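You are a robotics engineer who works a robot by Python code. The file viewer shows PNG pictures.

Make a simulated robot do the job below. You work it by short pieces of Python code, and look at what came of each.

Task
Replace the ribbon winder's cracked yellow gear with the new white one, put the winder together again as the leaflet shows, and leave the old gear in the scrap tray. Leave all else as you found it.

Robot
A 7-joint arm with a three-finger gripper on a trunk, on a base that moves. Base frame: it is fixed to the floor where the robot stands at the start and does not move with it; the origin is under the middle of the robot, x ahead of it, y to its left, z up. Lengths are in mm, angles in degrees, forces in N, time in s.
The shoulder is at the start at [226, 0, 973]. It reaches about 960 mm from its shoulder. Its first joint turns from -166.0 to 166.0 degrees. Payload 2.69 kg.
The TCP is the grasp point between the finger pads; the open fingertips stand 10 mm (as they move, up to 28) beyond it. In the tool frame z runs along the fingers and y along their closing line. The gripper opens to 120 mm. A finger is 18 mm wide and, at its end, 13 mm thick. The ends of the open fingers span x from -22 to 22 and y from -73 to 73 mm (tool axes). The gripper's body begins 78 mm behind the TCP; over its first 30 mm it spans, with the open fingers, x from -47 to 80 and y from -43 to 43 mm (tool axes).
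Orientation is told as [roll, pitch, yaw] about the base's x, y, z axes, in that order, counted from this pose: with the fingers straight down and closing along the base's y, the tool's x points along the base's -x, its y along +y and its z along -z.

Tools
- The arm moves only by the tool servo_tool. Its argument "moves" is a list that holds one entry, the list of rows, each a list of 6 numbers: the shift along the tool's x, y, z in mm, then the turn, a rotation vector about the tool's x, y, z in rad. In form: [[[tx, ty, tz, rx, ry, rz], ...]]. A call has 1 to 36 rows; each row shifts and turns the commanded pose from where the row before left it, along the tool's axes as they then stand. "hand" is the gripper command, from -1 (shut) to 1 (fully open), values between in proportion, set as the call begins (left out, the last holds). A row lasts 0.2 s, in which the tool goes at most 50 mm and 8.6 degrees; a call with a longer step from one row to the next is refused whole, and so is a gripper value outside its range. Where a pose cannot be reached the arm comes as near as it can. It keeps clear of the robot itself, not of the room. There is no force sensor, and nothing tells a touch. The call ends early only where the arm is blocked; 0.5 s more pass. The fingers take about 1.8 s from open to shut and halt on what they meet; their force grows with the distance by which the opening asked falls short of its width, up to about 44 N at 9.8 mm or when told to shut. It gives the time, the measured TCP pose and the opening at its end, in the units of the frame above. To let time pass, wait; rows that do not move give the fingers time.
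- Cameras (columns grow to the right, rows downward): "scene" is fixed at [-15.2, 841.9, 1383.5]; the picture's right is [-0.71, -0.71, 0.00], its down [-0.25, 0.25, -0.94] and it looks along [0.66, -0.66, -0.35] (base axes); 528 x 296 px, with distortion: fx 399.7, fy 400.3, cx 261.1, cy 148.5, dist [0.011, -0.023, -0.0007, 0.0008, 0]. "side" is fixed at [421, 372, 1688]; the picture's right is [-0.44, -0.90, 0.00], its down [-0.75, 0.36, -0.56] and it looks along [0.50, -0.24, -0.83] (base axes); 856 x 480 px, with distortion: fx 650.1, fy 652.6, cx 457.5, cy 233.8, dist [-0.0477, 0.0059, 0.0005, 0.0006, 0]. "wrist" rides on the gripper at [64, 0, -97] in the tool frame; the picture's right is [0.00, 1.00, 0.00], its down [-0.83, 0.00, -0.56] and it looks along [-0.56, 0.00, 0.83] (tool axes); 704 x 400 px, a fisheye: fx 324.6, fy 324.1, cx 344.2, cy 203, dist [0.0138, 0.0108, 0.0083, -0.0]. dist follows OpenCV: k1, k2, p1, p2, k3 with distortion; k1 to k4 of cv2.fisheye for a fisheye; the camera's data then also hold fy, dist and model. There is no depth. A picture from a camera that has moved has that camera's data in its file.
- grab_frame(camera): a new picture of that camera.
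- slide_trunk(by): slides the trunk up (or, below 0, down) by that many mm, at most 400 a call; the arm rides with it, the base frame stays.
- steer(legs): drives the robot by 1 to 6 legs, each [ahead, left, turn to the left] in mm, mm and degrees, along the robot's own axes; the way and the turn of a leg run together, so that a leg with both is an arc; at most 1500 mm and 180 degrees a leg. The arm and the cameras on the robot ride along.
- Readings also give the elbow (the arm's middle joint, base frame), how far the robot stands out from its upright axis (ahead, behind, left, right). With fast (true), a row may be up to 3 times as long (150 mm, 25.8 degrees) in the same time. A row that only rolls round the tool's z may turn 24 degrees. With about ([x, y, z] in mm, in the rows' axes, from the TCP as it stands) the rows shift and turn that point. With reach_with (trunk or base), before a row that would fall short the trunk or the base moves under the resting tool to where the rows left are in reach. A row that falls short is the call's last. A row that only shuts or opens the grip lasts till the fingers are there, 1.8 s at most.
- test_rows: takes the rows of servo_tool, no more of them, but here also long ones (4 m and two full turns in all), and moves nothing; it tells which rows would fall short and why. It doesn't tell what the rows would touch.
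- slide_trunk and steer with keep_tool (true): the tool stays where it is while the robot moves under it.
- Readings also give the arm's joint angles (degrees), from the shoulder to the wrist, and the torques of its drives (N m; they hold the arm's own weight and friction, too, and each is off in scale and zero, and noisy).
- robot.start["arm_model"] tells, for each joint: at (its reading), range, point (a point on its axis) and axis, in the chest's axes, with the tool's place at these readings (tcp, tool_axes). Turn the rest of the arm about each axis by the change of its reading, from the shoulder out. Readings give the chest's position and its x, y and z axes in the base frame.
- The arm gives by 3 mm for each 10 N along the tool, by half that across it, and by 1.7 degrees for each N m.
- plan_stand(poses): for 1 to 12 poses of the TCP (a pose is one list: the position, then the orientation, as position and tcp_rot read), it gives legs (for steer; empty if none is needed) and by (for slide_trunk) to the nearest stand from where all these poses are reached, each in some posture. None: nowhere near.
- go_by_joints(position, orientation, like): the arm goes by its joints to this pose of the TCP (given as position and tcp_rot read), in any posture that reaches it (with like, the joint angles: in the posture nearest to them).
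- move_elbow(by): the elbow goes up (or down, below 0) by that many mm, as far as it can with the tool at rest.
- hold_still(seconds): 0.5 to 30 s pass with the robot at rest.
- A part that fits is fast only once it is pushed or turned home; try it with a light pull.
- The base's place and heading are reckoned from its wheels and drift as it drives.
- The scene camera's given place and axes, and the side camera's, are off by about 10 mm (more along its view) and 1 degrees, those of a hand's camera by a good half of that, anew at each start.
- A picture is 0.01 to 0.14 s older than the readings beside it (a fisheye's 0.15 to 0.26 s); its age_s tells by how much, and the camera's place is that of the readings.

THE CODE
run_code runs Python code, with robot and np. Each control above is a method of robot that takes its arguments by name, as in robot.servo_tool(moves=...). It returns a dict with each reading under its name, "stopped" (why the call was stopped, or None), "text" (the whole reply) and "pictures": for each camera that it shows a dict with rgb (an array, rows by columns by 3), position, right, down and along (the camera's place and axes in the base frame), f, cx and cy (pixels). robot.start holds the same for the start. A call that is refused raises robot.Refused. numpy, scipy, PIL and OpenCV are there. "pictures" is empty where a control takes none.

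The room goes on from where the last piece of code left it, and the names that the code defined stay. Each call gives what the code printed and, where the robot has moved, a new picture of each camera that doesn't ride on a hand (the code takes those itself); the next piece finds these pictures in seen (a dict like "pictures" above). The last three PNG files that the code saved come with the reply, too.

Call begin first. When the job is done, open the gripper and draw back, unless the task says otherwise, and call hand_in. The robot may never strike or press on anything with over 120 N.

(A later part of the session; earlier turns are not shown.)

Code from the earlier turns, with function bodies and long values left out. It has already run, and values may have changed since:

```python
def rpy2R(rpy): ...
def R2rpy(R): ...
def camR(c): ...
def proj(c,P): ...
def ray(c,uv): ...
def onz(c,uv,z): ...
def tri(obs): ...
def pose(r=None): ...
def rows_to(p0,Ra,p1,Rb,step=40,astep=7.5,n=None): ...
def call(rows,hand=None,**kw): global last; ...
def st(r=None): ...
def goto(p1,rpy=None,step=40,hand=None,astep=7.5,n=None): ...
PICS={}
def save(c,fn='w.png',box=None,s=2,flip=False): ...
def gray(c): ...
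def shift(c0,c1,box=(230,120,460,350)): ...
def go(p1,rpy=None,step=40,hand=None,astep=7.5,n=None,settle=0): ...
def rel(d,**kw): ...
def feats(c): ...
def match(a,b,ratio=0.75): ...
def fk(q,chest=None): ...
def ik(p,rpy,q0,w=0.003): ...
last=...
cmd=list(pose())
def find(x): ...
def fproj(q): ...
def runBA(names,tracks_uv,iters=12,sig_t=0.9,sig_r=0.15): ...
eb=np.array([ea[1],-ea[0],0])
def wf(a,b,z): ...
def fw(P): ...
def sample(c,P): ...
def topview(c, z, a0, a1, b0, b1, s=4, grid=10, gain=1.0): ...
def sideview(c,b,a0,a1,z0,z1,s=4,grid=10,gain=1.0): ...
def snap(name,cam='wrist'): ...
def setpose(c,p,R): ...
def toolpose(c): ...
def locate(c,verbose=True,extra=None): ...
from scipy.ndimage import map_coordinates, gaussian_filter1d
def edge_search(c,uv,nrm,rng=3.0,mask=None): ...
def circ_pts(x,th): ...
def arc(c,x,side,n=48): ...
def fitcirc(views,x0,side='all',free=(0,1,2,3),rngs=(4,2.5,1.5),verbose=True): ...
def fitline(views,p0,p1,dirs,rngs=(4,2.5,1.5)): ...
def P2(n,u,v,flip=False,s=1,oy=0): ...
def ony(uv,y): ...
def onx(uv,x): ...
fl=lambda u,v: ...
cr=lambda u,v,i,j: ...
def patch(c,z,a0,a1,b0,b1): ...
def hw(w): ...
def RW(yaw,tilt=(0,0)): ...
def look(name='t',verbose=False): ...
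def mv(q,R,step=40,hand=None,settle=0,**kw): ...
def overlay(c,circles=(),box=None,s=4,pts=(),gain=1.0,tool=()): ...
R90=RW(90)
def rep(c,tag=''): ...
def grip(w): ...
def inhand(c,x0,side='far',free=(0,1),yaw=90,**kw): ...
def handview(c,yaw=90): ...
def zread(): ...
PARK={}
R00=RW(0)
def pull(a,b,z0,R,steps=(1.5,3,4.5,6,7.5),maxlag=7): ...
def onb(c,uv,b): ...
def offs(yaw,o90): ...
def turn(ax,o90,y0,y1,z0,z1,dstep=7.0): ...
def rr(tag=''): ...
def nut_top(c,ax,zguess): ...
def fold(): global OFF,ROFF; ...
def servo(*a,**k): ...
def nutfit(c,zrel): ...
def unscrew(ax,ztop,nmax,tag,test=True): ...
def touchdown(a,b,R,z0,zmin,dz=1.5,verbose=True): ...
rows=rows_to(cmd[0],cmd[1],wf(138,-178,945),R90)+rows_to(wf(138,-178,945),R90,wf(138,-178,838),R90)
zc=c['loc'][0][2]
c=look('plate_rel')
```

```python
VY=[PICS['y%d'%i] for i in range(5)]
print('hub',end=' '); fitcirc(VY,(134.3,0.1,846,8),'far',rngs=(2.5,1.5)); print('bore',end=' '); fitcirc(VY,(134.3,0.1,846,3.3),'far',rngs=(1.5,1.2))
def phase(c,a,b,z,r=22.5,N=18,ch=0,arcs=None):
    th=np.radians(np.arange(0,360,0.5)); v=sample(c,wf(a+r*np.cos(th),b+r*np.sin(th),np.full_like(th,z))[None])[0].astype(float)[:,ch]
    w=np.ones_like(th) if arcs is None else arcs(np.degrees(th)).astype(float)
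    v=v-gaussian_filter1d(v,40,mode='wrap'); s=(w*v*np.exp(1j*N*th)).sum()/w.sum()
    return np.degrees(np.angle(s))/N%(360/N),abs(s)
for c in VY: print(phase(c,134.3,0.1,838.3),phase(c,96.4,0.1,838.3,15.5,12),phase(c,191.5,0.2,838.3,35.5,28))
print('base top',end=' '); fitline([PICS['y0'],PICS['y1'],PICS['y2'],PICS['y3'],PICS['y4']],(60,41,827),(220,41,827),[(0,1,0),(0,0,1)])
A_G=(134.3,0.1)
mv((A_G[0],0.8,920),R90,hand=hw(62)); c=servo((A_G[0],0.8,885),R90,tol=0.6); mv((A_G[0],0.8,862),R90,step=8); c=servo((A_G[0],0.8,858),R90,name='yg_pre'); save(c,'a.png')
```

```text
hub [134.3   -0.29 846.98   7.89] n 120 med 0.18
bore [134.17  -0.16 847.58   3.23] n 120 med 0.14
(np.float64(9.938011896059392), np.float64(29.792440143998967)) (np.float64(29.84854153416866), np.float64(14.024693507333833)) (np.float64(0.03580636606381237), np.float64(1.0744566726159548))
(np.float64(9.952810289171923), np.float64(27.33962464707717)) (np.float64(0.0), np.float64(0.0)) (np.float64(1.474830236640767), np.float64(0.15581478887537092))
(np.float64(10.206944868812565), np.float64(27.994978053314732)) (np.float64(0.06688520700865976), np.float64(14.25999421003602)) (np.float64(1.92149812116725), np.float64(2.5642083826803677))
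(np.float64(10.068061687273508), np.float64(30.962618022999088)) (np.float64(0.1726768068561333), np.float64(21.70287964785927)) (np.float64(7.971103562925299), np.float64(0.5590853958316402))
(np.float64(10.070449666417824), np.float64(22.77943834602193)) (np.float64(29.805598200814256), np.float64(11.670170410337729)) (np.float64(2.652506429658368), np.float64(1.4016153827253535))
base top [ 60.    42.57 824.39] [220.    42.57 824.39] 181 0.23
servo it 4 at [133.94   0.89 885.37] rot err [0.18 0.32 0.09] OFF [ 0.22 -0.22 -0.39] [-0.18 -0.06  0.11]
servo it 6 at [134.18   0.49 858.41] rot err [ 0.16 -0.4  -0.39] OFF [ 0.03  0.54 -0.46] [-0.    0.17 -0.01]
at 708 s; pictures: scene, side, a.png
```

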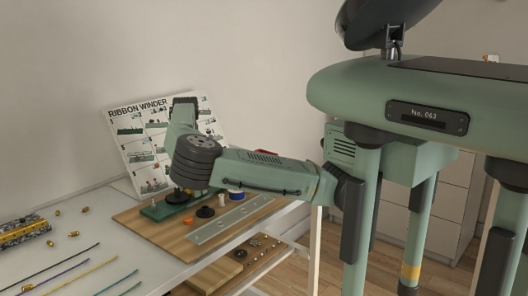

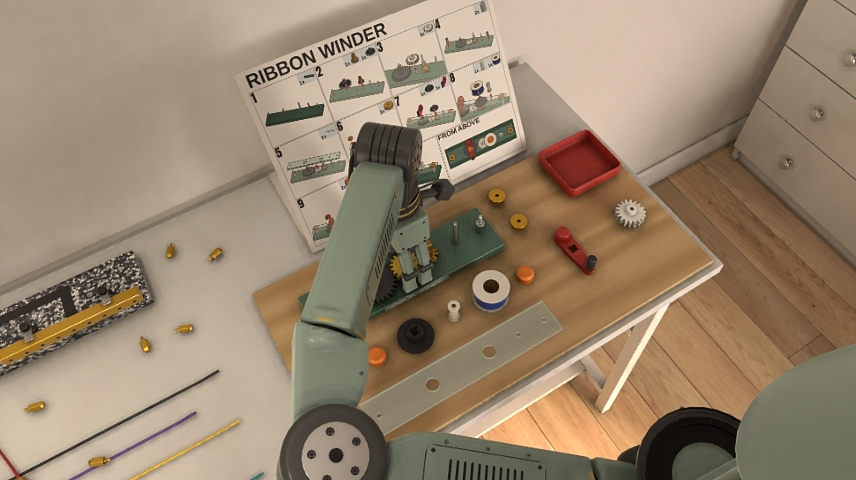

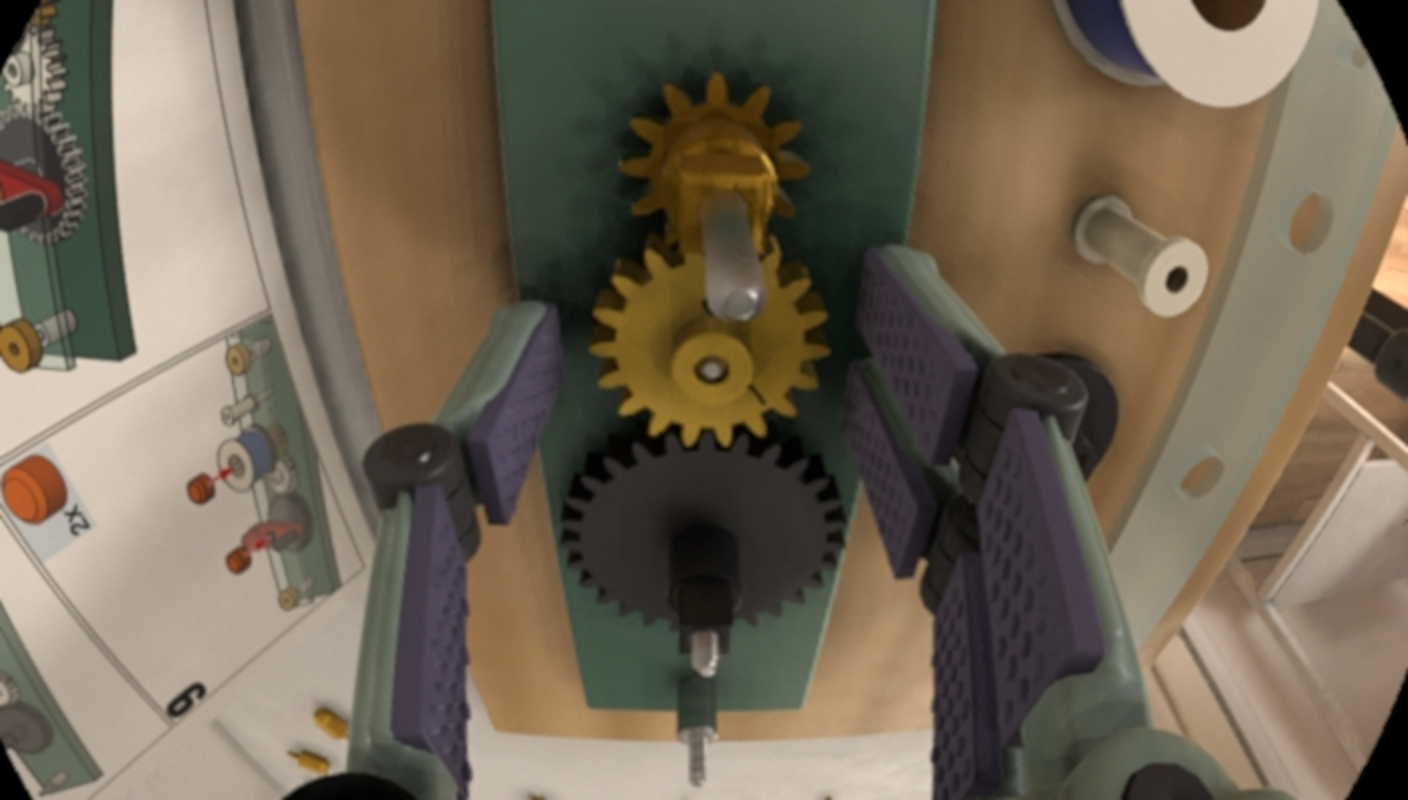

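```python
print(grip(50),grip(43.5)); c=look('yg_g'); rep(c); zy=c['loc'][0][2]; inhand(c,(0,-0.7,847-zy,7.9),'far',rngs=(2.5,1.5)); i1=overlay(c,s=3)
for z in (860.5,863,867,872):
    mv((A_G[0],0.7,z),R90,step=3,settle=1); c=look(); rep(c)
    if z-c['loc'][0][2]>3.5: break
else:
    mv((A_G[0],0.7,900),R90,step=6); mv((A_G[0],0.7,950),R90,step=15,settle=1); c=look('yg_up')
save(np.hstack([i1,overlay(c,s=3,box=(224,30,464,260))]),'a.png',s=1)
print('tray',fw(tri([P2('k0',598,372,0,2),P2('k2',58,128),P2('l0',1245,622,1,2)])[0]))
for uv in [(598,365),(815,340),(822,505),(622,520)]: print(fw(onz(PICS['k0'],np.array(uv)/2,835)))
```

```text
49.8 48.1
 cmd [134.3   0.8 858. ] at [134.15   0.47 856.87] lag [-0.15 -0.33 -1.13] rot [0.09 0.08 0.06] w 48.1 tq [18.34, -7.21] -0.12
[-0.38 -1.36 -9.87  7.9 ] n 23 med 0.25
 cmd [134.3   0.7 860.5] at [134.     0.41 858.7 ] lag [-0.3  -0.29 -1.8 ] rot [0.02 0.13 0.06] w 48.1 tq [19.17, -7.29] -0.05
 cmd [134.3   0.7 863. ] at [134.15   0.41 860.67] lag [-0.15 -0.29 -2.33] rot [0.   0.12 0.01] w 48.1 tq [18.96, -7.23] -0.11
 cmd [134.3   0.7 867. ] at [134.13   0.43 865.59] lag [-0.17 -0.27 -1.41] rot [-0.01  0.12  0.04] w 43.1 tq [17.95, -6.8] -0.15
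 cmd [134.3   0.7 872. ] at [134.48   0.86 870.35] lag [ 0.18  0.16 -1.65] rot [-0.    0.13  0.07] w 43.1 tq [18.66, -7.02] -0.08
tray [-274.56  -19.19  832.19]
[-273.74  -23.15  835.  ]
[-171.88  -26.68  835.  ]
[-166.96   77.15  835.  ]
[-278.8    77.24  835.  ]
at 716 s; pictures: scene, side, a.png
```

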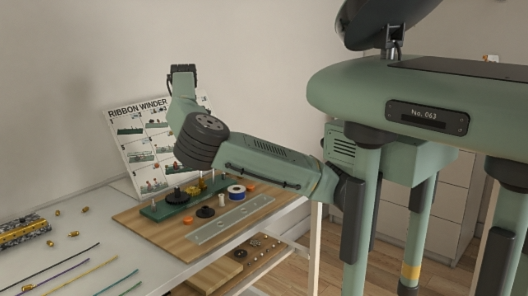

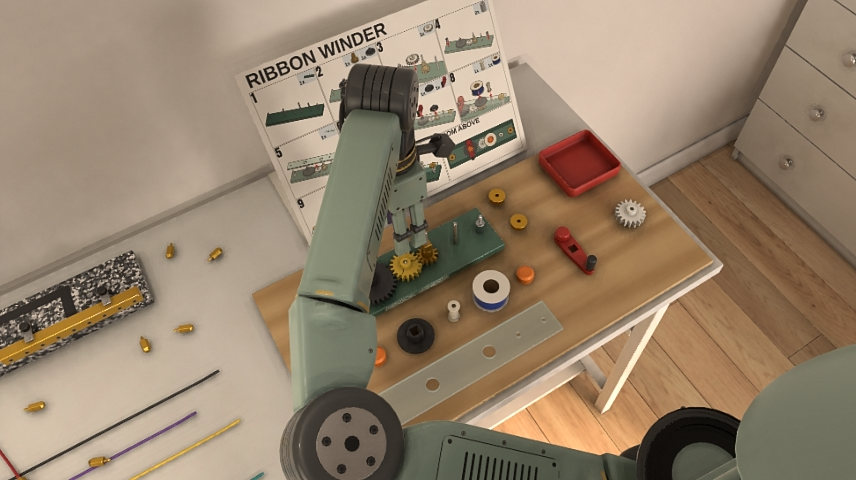

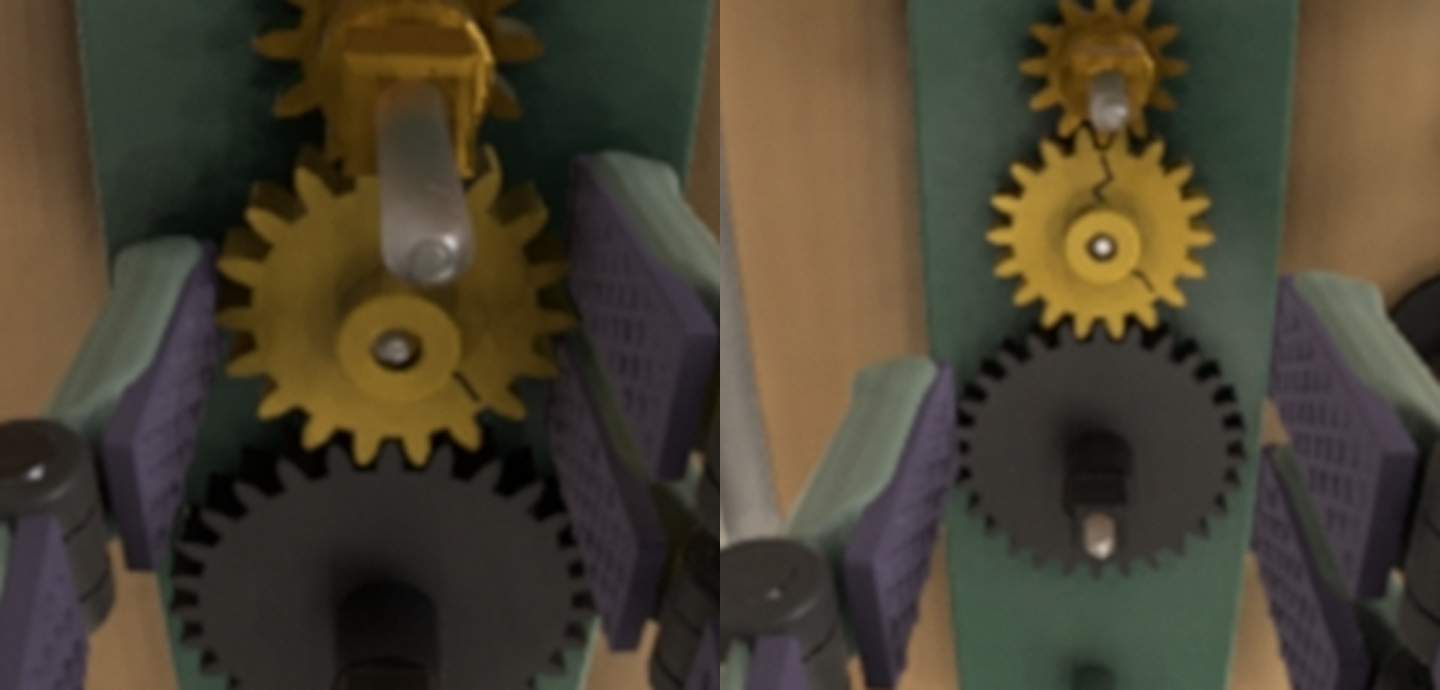

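```python
c=PICS['yg_up']; print(phase(c,134.3,0,838.3),phase(c,96.4,0.1,838.3,15.5,12)); fitcirc([c],(134.3,-0.2,847,7.9),'far',free=(0,1),rngs=(2.5,1.5))
A_G=(134.25,-0.1)
mv((A_G[0],1.0,920),R90,hand=hw(28)); c=servo((A_G[0],1.0,885),R90,tol=0.6); mv((A_G[0],1.0,870),R90,step=8); c=servo((A_G[0],1.0,867),R90,name='yg_pre')
print(grip(17),grip(4)); c=look('yg_g'); rep(c); zy=c['loc'][0][2]; inhand(c,(0,-1.2,847-zy,7.9),'far',rngs=(2.5,1.5)); ims=[overlay(c,s=3)]
for z in (869,871,873):
    mv((A_G[0],1.0,z),R90,step=3,settle=1); c=look(); rep(c); inhand(c,(0,-1.2,847-zy,7.9),'far',rngs=(3.5,1.5)); ims.append(overlay(c,s=3))
    if z-c['loc'][0][2]>4: break
while len(ims)<4: ims.append(ims[-1])
save(np.vstack([np.hstack(ims[:2]),np.hstack(ims[2:])]),'a.png',s=1)
```

```text
(np.float64(10.114623247312515), np.float64(31.171843439951267)) (np.float64(29.913339326969968), np.float64(17.038566540490656))
[134.35  -0.14 847.     7.9 ] n 24 med 0.12
servo it 2 at [134.14   0.91 884.7 ] rot err [ 0.32  0.14 -0.05] OFF [-0.04 -0.53 -0.06] [-0.04 -0.12 -0.03]
servo it 0 at [133.97   1.19 867.59] rot err [ 0.32  0.23 -0.1 ] OFF [0. 0. 0.] [0. 0. 0.]
17.3 14.4
 cmd [134.25   1.   867.  ] at [133.92   1.15 865.62] lag [-0.33  0.15 -1.38] rot [-0.34 -0.18  0.09] w 14.4 tq [18.55, -7.26] -0.1
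[  0.57  -0.96 -18.62   7.9 ] n 22 med 0.13
 cmd [134.25   1.   869.  ] at [133.91   1.12 866.57] lag [-0.34  0.12 -2.43] rot [-0.35 -0.12  0.08] w 14.4 tq [18.83, -7.57] -0.03
[  0.56  -0.88 -18.62   7.9 ] n 21 med 0.2
 cmd [134.25   1.   871.  ] at [133.95   0.93 868.74] lag [-0.3  -0.07 -2.26] rot [-0.42 -0.16  0.04] w 14.4 tq [18.49, -7.32] -0.08
[  0.62  -1.44 -18.62   7.9 ] n 21 med 0.39
 cmd [134.25   1.   873.  ] at [133.84   1.01 870.75] lag [-0.41  0.01 -2.25] rot [-0.38 -0.12  0.08] w 14.4 tq [18.79, -6.9] -0.1
[  0.54  -1.01 -18.62   7.9 ] n 20 med 0.31
at 725 s; pictures: scene, side, a.png
```

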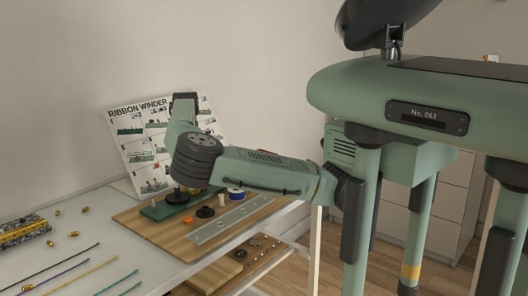

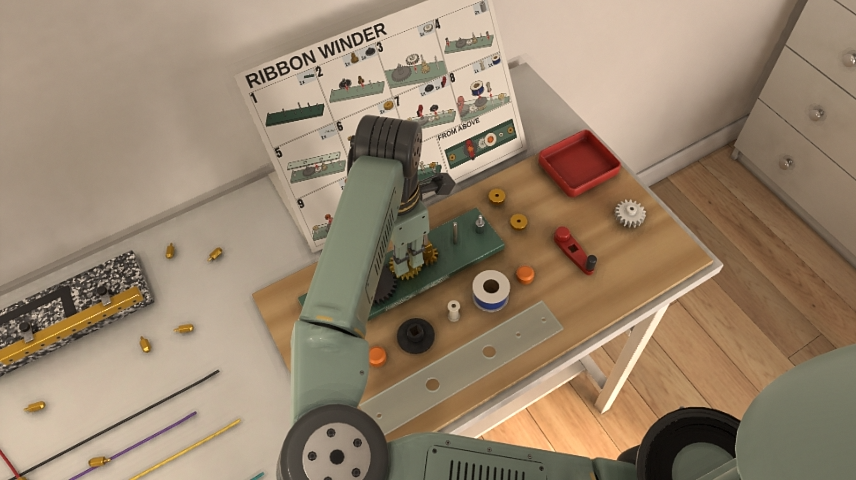

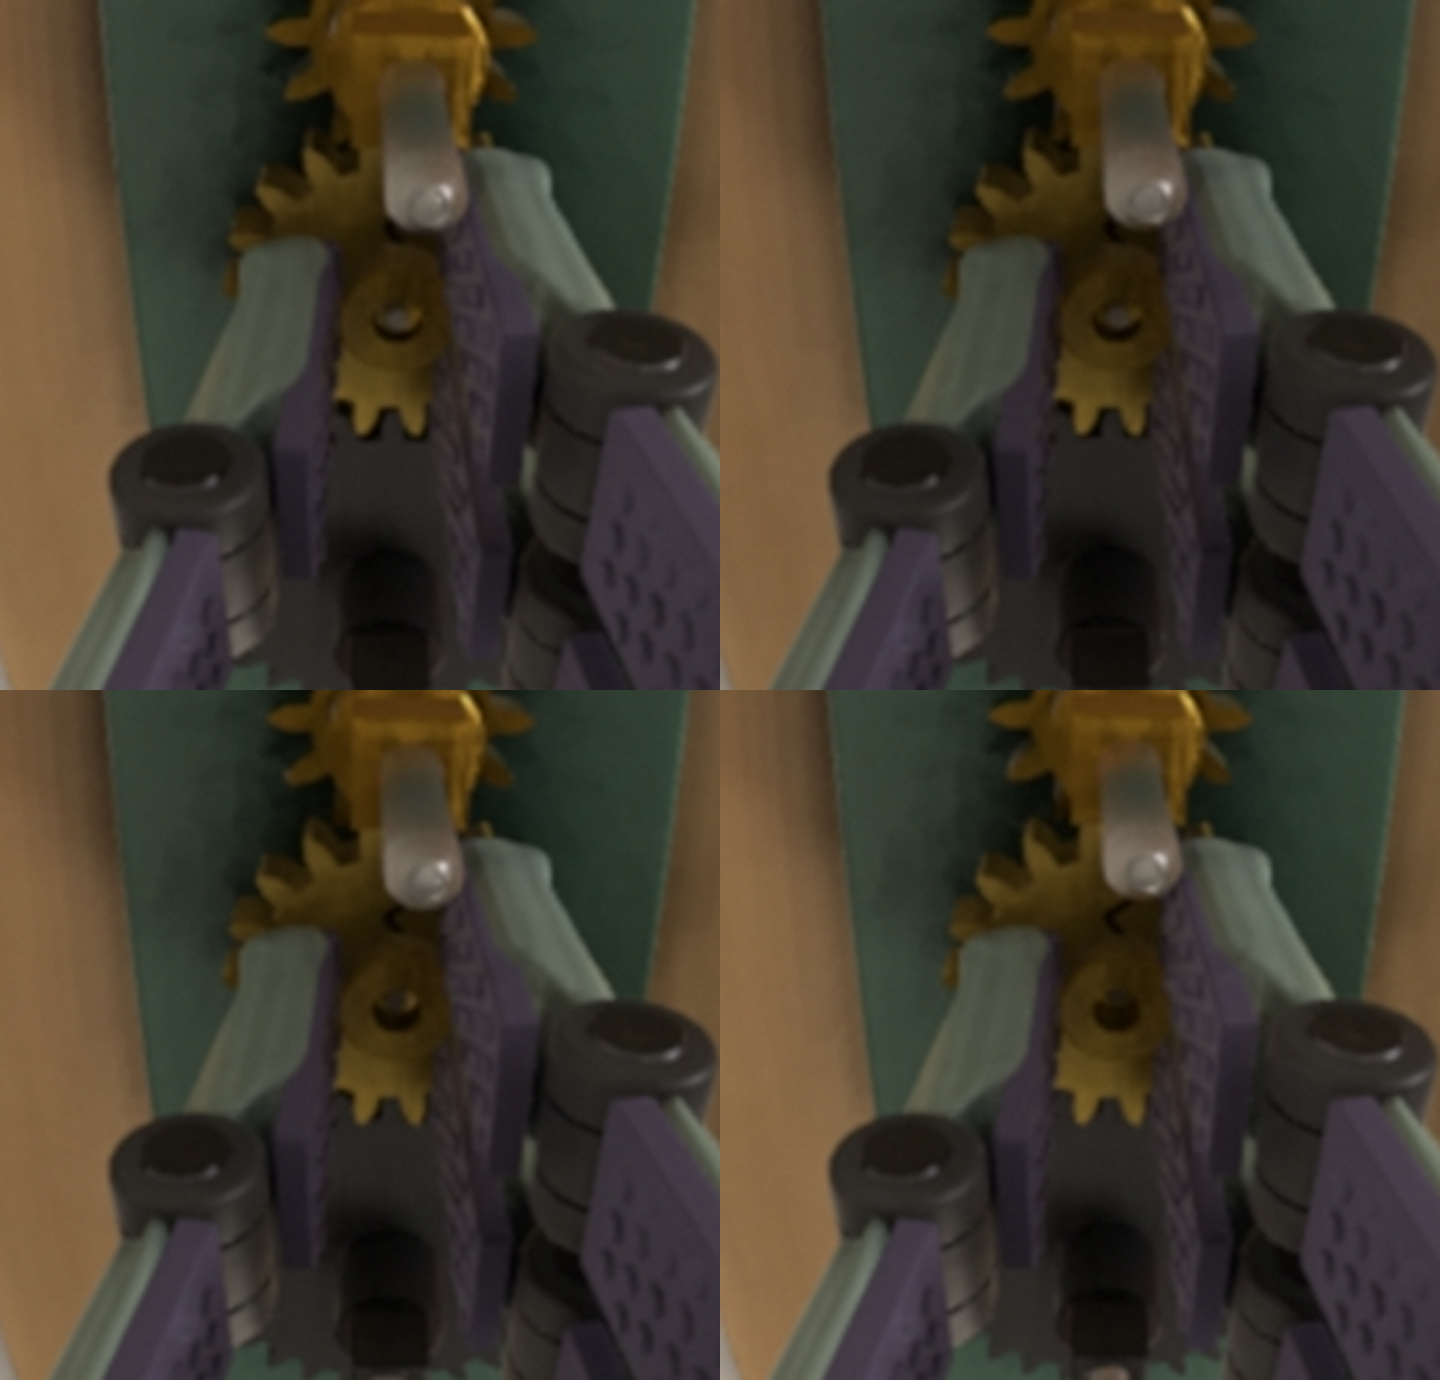

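```python
mv((A_G[0],1.0,895),R90,step=4); mv((A_G[0],1.0,955),R90,step=15,settle=1); c=look('yg_up'); print(last['width']); inhand(c,(0,-1.2,847-zy,7.9),'far',rngs=(3.5,1.5)); i1=overlay(c,s=3,box=(224,30,464,260))
mv((-222,25,955),R90,step=30); mv((-222,25,900),R90,step=20,settle=1); c=look('tray1',True); rep(c)
save(i1,'a.png',s=1); save(c,'b.png')
```

```text
14.4
[  0.67  -1.04 -18.62   7.9 ] n 22 med 0.34
locate n 67 / 96 d [-0.03  0.42  4.27  0.2  -0.1   0.02] sd [0.23 0.17 0.18]
 cmd [-222.   25.  900.] at [-222.54   25.87  904.39] lag [-0.54  0.87  4.39] rot [-0.15 -0.2   0.08] w 14.4 tq [23.02, -6.68] -0.09
at 731 s; pictures: scene, side, a.png, b.png
```

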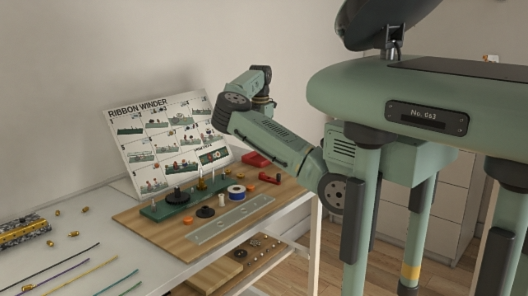

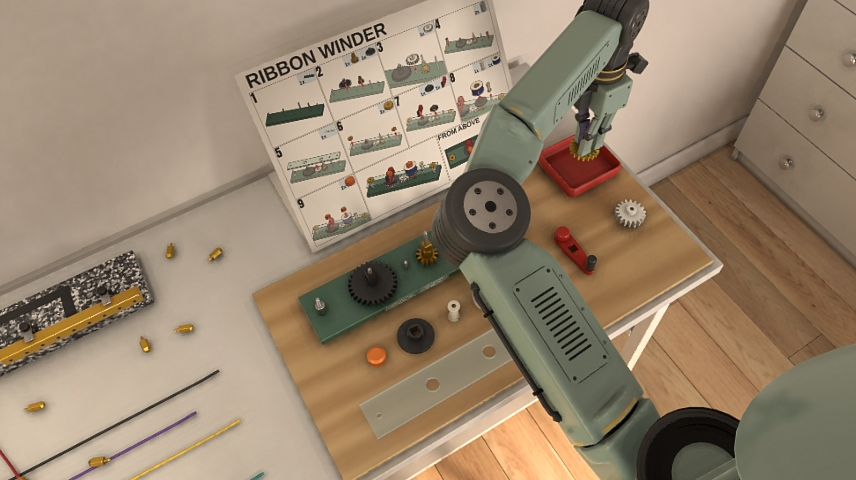

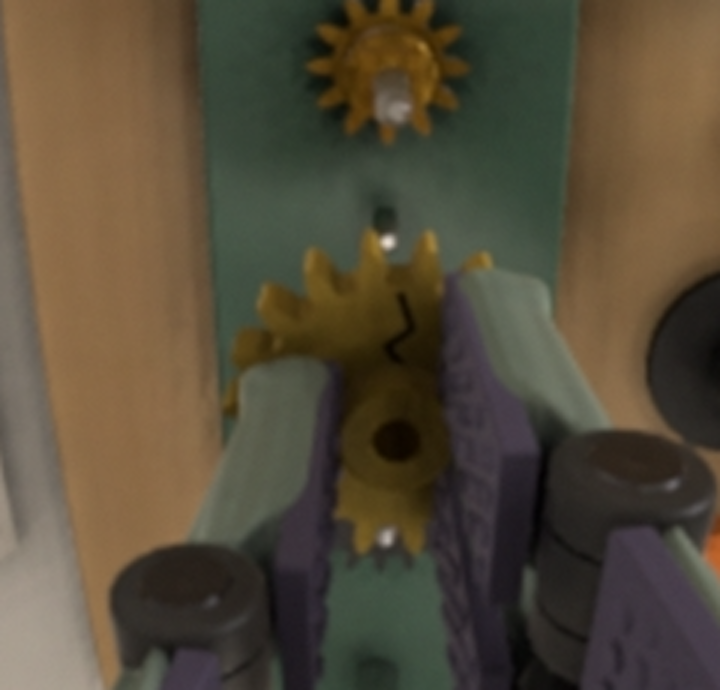

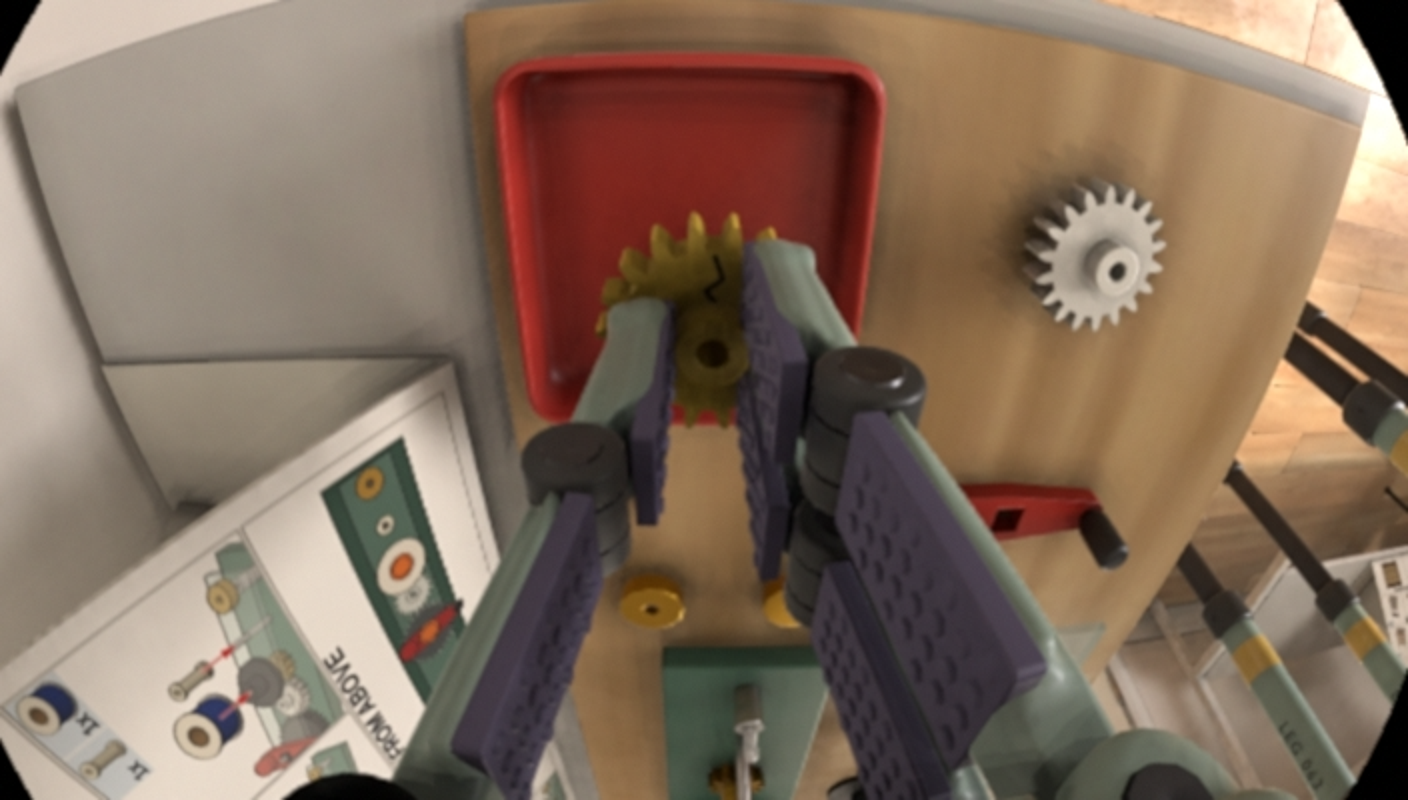

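```python
def look(name='t',verbose=False):
    global last
    last=robot.hold_still(seconds=0.5); c=snap(name); locate(c,verbose); return c
c=look('tray1',True); rep(c)
print(fw(onz(c,np.array([(500,70),(885,70),(535,418)])/2,833)))
mv((-224,26,866),R90,step=10); c=servo((-224,26,862),R90,tol=1.5,ztol=1)
c=touchdown(-224,26,R90,858,846,dz=1.5); rep(c); zc=c['loc'][0][2]
mv((-224,26,zc),R90); grip(17); grip(28); mv((-224,26,885),R90,step=8); mv((-224,26,930),R90,hand=hw(60)); c=look('tray2'); save(c,'a.png')
mv((-239,-100,915),R90); c=look('w0',True); mv((-200,-100,900),R90); c=look('w1',True); mv((-239,-100,915),R00); c=look('w2',True); mv((-239,-100,915),R90)
VW=[PICS['w%d'%i] for i in range(3)]
xw=fitcirc(VW,(-238.7,-100,830.6,7.9),'far',rngs=(4,2.5,1.5)); xb=fitcirc(VW,(xw[0],xw[1],xw[2],3.3),'all',rngs=(2,1.2))
for c in VW: print(phase(c,xb[0],xb[1],822,ch=2))
save(np.hstack([topview(c,822,-275,-205,-135,-65,s=6.5,grid=5) for c in VW]),'b.png',s=1)
```

```text
locate n 56 / 83 d [ 0.42 -0.32  0.13  0.06 -0.05 -0.02] sd [0.24 0.18 0.21]
 cmd [-222.   25.  900.] at [-222.63   25.76  900.56] lag [-0.63  0.76  0.56] rot [-0.29 -0.2   0.03] w 14.4 tq [23.0, -6.74] -0.09
[[-276.73   76.93  833.  ]
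 [-277.35  -18.46  833.  ]
 [-172.04   78.03  833.  ]]
servo it 0 at [-224.5    26.09  862.67] rot err [ 0.33  0.15 -0.06] OFF [0. 0. 0.] [0. 0. 0.]
touchdown [(858.0, 858.56), (856.5, 857.07), (855.0, 856.0), (853.5, 853.98), (852.0, 853.55), (850.5, 853.53)]
 cmd [-224.    26.   850.5] at [-224.4    26.38  853.53] lag [-0.4   0.38  3.03] rot [-0.27 -0.22  0.04] w 14.4 tq [20.43, -5.69] -0.14
locate n 123 / 142 d [-0.44 -0.28  0.32 -0.08 -0.05  0.03] sd [0.34 0.26 0.38]
locate n 142 / 154 d [-0.33 -0.3  -0.02  0.   -0.02  0.01] sd [0.23 0.23 0.36]
locate n 29 / 35 d [-0.18  0.16  0.09  0.07 -0.   -0.03] sd [0.41 0.24 0.43]
[-237.34 -100.13  827.93    8.22] n 34 med 0.72
[-237.07  -99.68  826.31    3.33] n 72 med 0.3
(np.float64(19.71734051300136), np.float64(2.961396324816058))
(np.float64(2.615987064223734), np.float64(0.8783041103872631))
(np.float64(8.8585072398162), np.float64(2.8330168013538346))
at 755 s; pictures: scene, side, a.png, b.png
```

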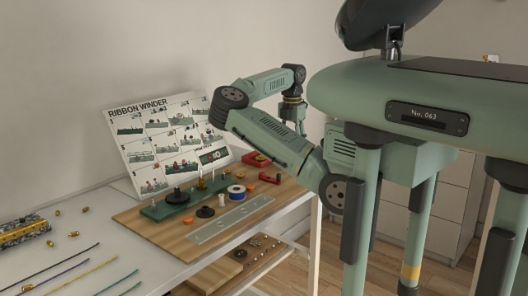

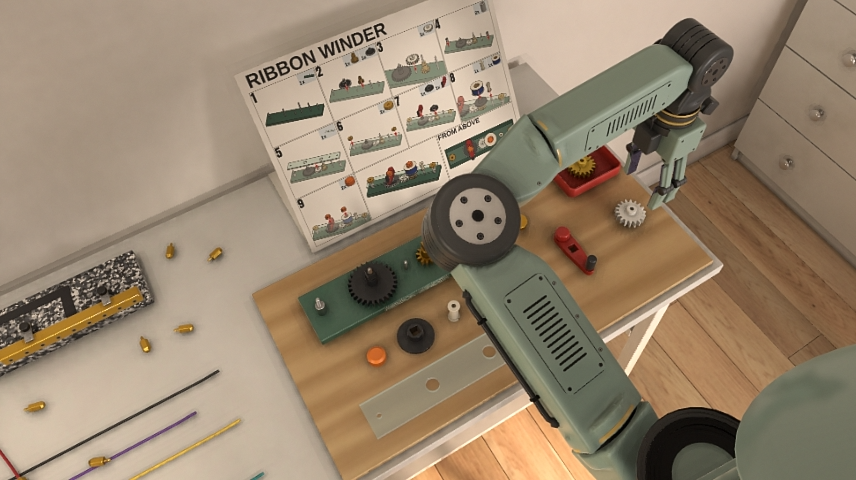

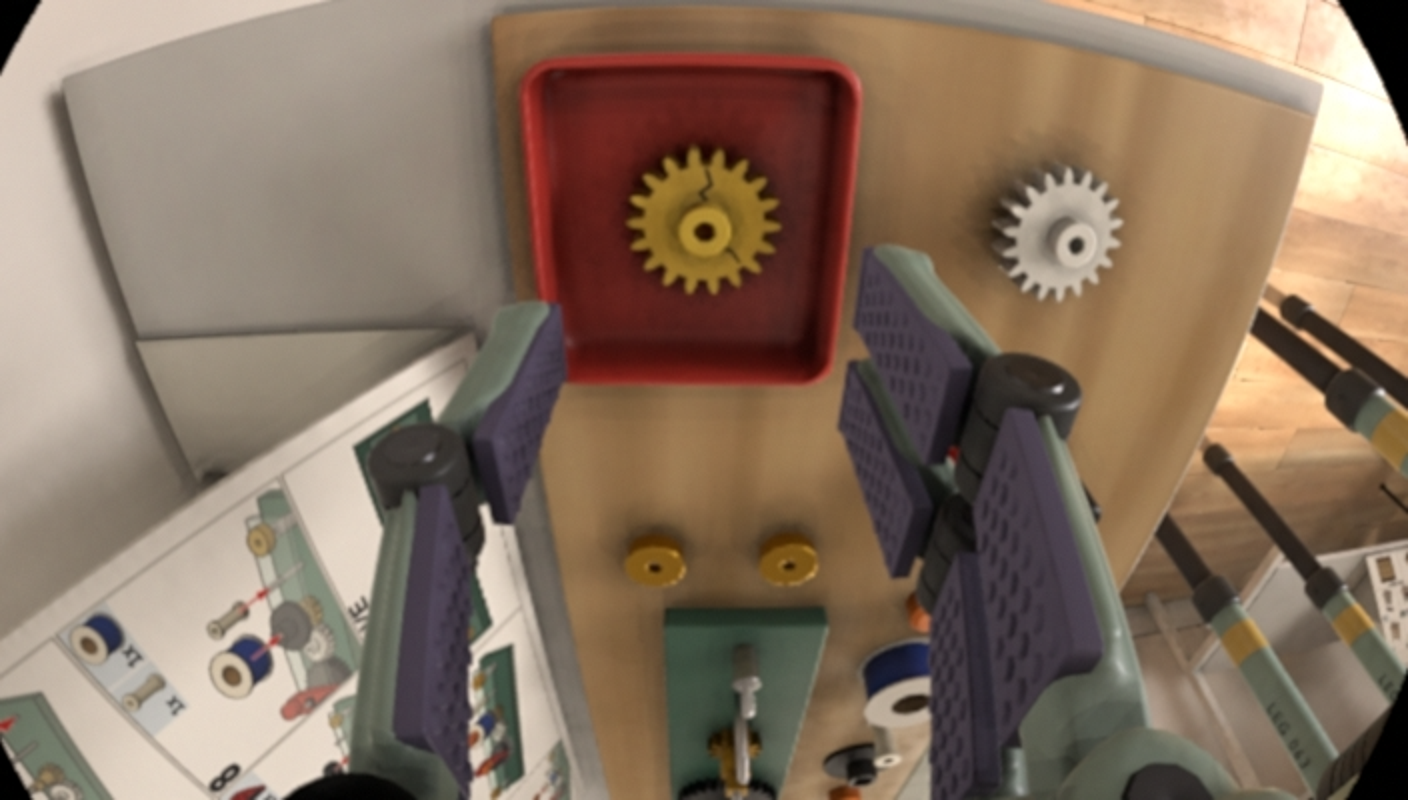

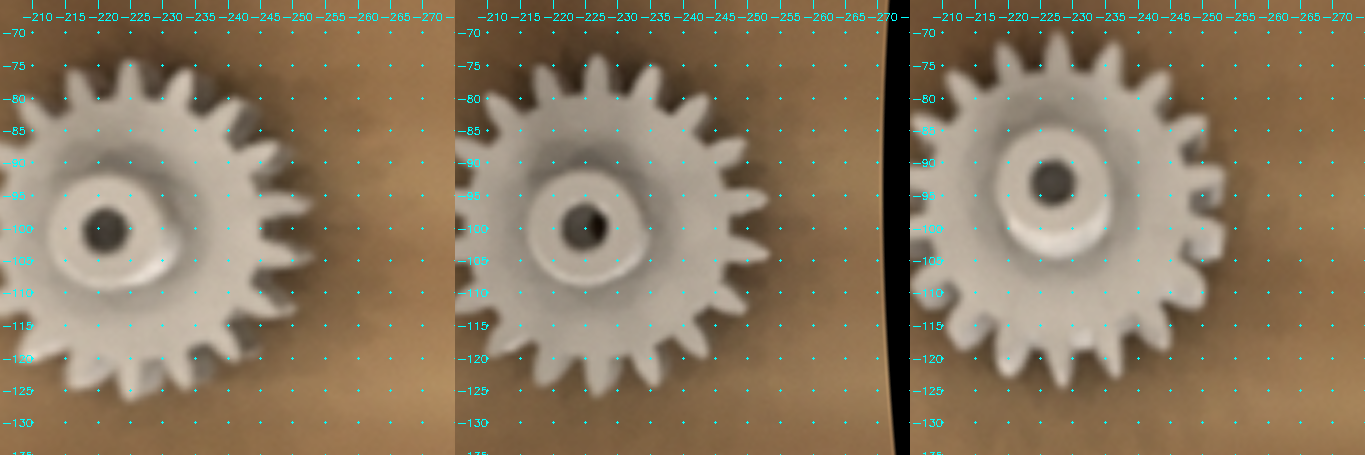

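```python
obs=[(PICS[n],proj(PICS[n],wf(*q))[0]) for n,q in (('w0',(-221.2,-100.3,822)),('w1',(-224.9,-99.7,822)),('w2',(-227,-93,822)))]
p,e=tri(obs); print(fw(p),e)
p,e=tri(obs+[P2('k0',676,199,0,2),P2('tray2',1076,246,0,2),P2('tray1',1117,272,0,2)]); print(fw(p),e)
for n in ('w0','w1','w2'): print(n,fw(PICS[n]['position']),fw(PICS[n]['prior'][0]))
mv((-228,-100,930),R00,hand=1); Rl=RW(0,(-30,0)); print(Rl[:,2]@eb)
if Rl[:,2]@eb<0: Rl=RW(0,(30,0))
mv((-228,-125,900),Rl); mv((-228,-130,865),Rl,step=15); c=look('wlow',True); print(last['elbow'])
save(c,'a.png',flip=True,box=(200,40,500,300),s=4)
mv((-228,-125,900),Rl); mv((-228,-100,930),R00)
save(sideview(c,-100,-270,-180,800,850,s=12,grid=5),'b.png',s=1)
```

```text
[-228.63  -99.74  839.67] [array([-0.6,  0.1]), array([0.5, 0.4]), array([-0.4, -0.3])]
[-228.38  -99.55  838.03] [array([-1. , -0.6]), array([0.1, 0.2]), array([-0.2, -0.9]), array([-0.4, -0.1]), array([-1.8, -0.9]), array([1.9, 2.3])]
w0 [-302.16  -98.16 1012.9 ] [-238.57 -100.34  915.32]
w1 [-263.82  -97.63  996.82] [-200.22  -99.99  899.56]
w2 [-241.72 -163.54 1011.18] [-238.91  -99.33  914.29]
0.49999999999999994
locate n 60 / 66 d [ 0.37  0.26 -0.11 -0.01  0.01 -0.  ] sd [0.5  0.4  0.42]
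[787.7, 198.3, 1095.3]
at 763 s; pictures: scene, side, a.png, b.png
```

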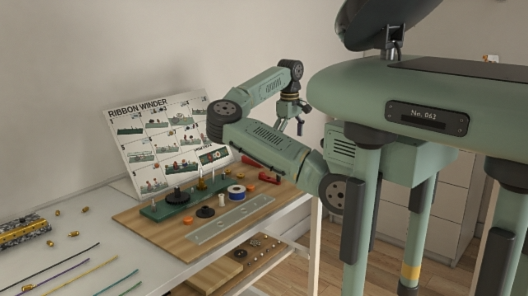

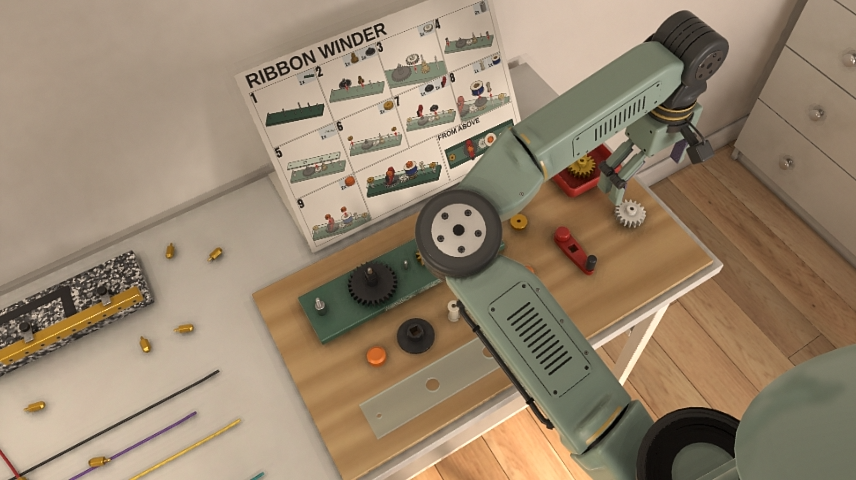

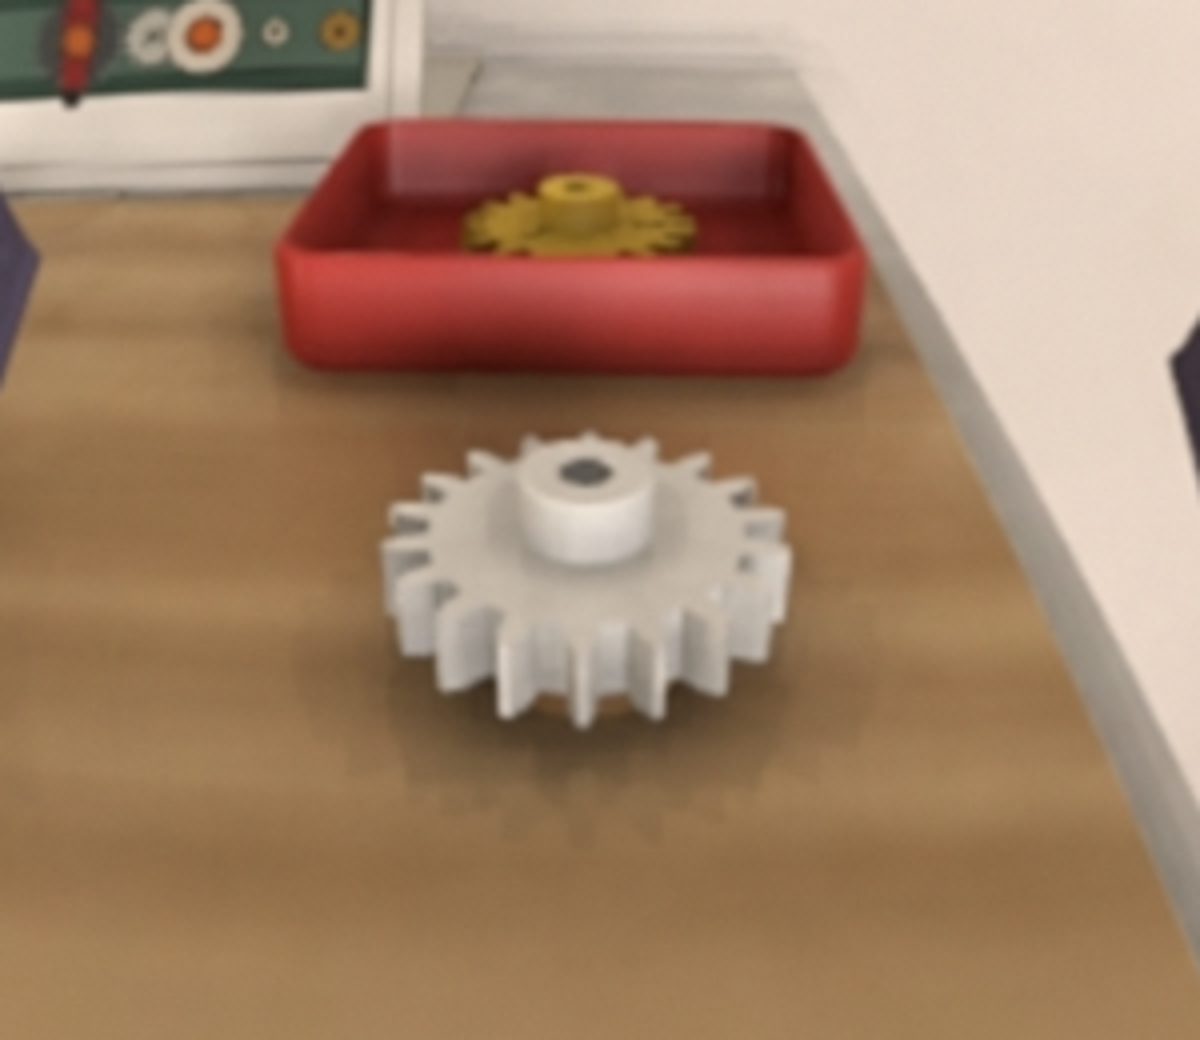

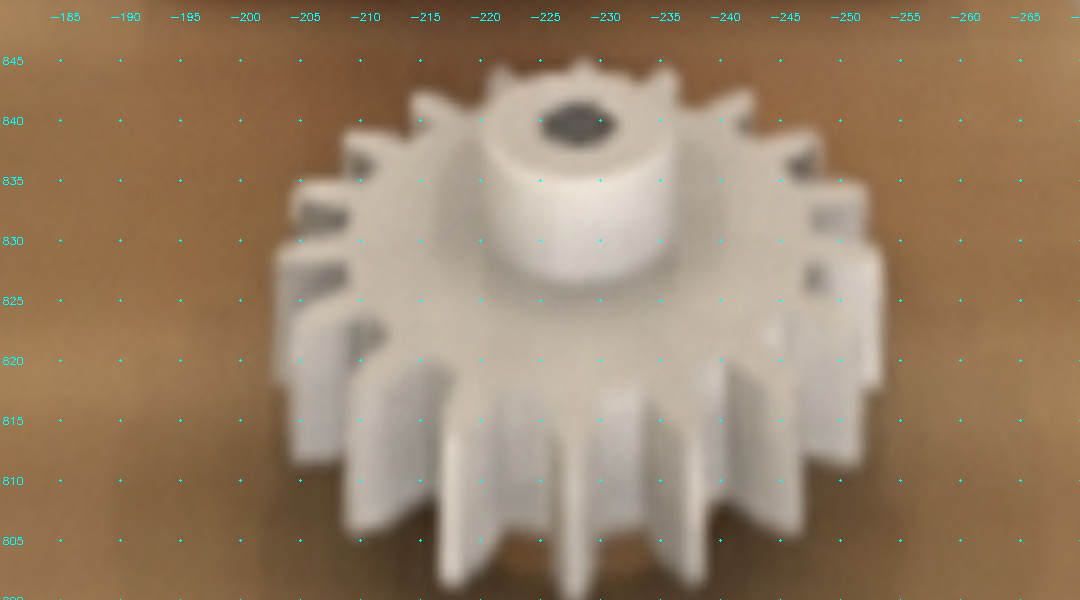

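```python
WG=(-228.5,-99.7)
mv((WG[0],WG[1]+1,930),R90,hand=hw(28)); c=servo((WG[0],WG[1]+1,880),R90,tol=0.8); xb=fitcirc([c],(*WG,839.7,3.2),'all',free=(0,1),rngs=(3,1.2)); print(phase(c,xb[0],xb[1],831,ch=2))
mv((xb[0],xb[1]+1.1,865),R90,step=8); c=servo((xb[0],xb[1]+1.1,860),R90,name='wg_pre',tol=0.5); zw=c['loc'][0][2]
x=inhand(c,(0,-1.1,839.7-zw,3.2),'all',rngs=(3,1.2)); save(overlay(c,s=4),'a.png',s=1)
```

```text
servo it 2 at [-229.06  -98.42  879.8 ] rot err [ 0.16  0.13 -0.03] OFF [-0.3   0.16  0.59] [ 0.06  0.05 -0.01]
[-228.71 -100.28  839.7     3.2 ] n 48 med 0.09
(np.float64(9.823293366152074), np.float64(16.530388929555183))
servo it 1 at [-228.54  -98.72  859.78] rot err [ 0.13  0.17 -0.09] OFF [-0.29  0.05  0.25] [0.05 0.05 0.  ]
[ -0.28  -1.15 -20.08   3.2 ] n 48 med 0.13
at 773 s; pictures: scene, side, a.png
```

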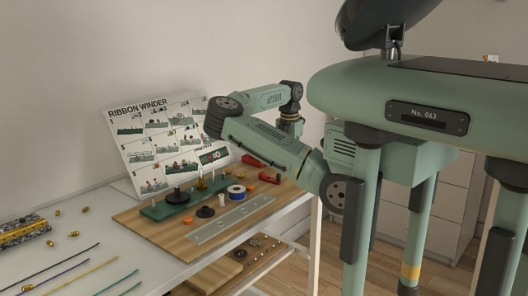

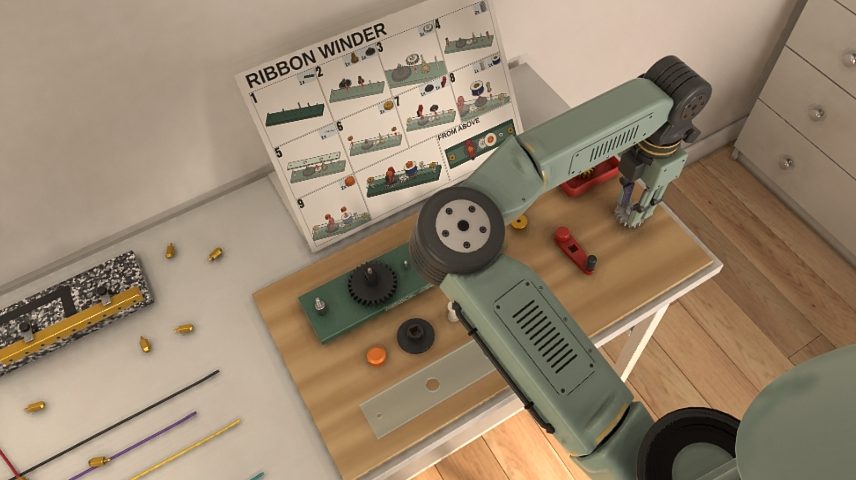

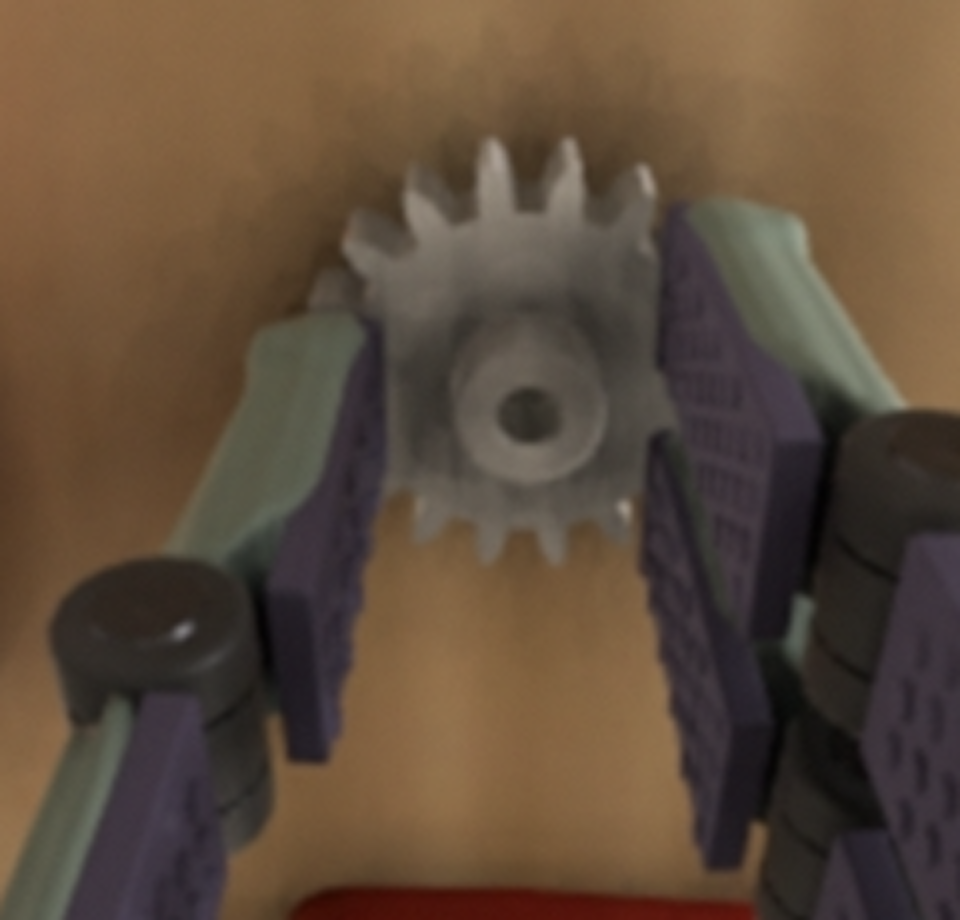

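```python
q0=np.array([xb[0],xb[1]+1.1,859.0]); mv(q0,R90,settle=1)
print(grip(17),grip(4)); c=look('wg_g'); rep(c); zw=c['loc'][0][2]; x=inhand(c,(0,-1.1,839.7-zw,3.2),'all',rngs=(3,1.2))
for dz in (2,5,10,18):
    mv(q0+(0,0,dz),R90,step=3); c=look(); rep(c); inhand(c,(0,-1.1,839.7-zw,3.2),'all',rngs=(3,1.2))
    if q0[2]+dz-c['loc'][0][2]>3.5: break
else:
    mv(q0+(0,0,40),R90,step=6); mv(q0+(0,0,95),R90,step=15); c=look('wg_up'); xg=inhand(c,(0,-1.1,839.7-zw,3.2),'all',rngs=(3,1.2))
    arcs=lambda t:(np.abs((t+180)%360-180)<20)|(np.abs(t-170)<30)
    print(phase(handview(c),xg[0],xg[1],831-zw,ch=2,arcs=arcs),phase(handview(c),xg[0],xg[1],831-zw,ch=2,arcs=lambda t:np.abs((t+180)%360-180)<20),phase(handview(c),xg[0],xg[1],831-zw,ch=2,arcs=lambda t:np.abs(t-180)<20))
save(overlay(c,s=4,box=(224,20,464,260)),'a.png',s=1)
```

```text
16.7 14.3
 cmd [-228.71  -99.18  859.  ] at [-228.58  -99.03  858.57] lag [ 0.13  0.15 -0.43] rot [-0.08 -0.17  0.06] w 14.3 tq [18.03, -7.13] -0.1
[ -0.07  -1.53 -18.87   3.2 ] n 28 med 0.27
 cmd [-228.71  -99.18  861.  ] at [-229.    -99.94  860.66] lag [-0.29 -0.76 -0.34] rot [-0.09 -0.15  0.  ] w 14.3 tq [17.93, -7.18] -0.14
[ -0.14  -1.39 -18.87   3.2 ] n 26 med 0.23
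 cmd [-228.71  -99.18  864.  ] at [-228.98  -99.9   863.88] lag [-0.28 -0.73 -0.12] rot [-0.15 -0.13  0.  ] w 14.3 tq [17.99, -7.28] -0.15
[ -0.43  -1.07 -18.87   3.2 ] n 38 med 0.34
 cmd [-228.71  -99.18  869.  ] at [-229.34  -99.78  868.96] lag [-0.64 -0.6  -0.04] rot [-0.14 -0.12  0.05] w 14.3 tq [17.5, -7.22] -0.11
[ -0.11  -1.49 -18.87   3.2 ] n 27 med 0.21
 cmd [-228.71  -99.18  877.  ] at [-228.84  -99.82  876.92] lag [-0.13 -0.64 -0.08] rot [-0.14 -0.18 -0.02] w 14.3 tq [17.75, -7.09] -0.14
[ -0.23  -1.25 -18.87   3.2 ] n 39 med 0.13
[ -0.26  -1.17 -18.87   3.2 ] n 47 med 0.22
(np.float64(10.899914032887144), np.float64(9.337092921595389)) (np.float64(11.511993985190891), np.float64(6.542050879659267)) (np.float64(10.4071703804158), np.float64(12.402717723253627))
at 784 s; pictures: scene, side, a.png
```

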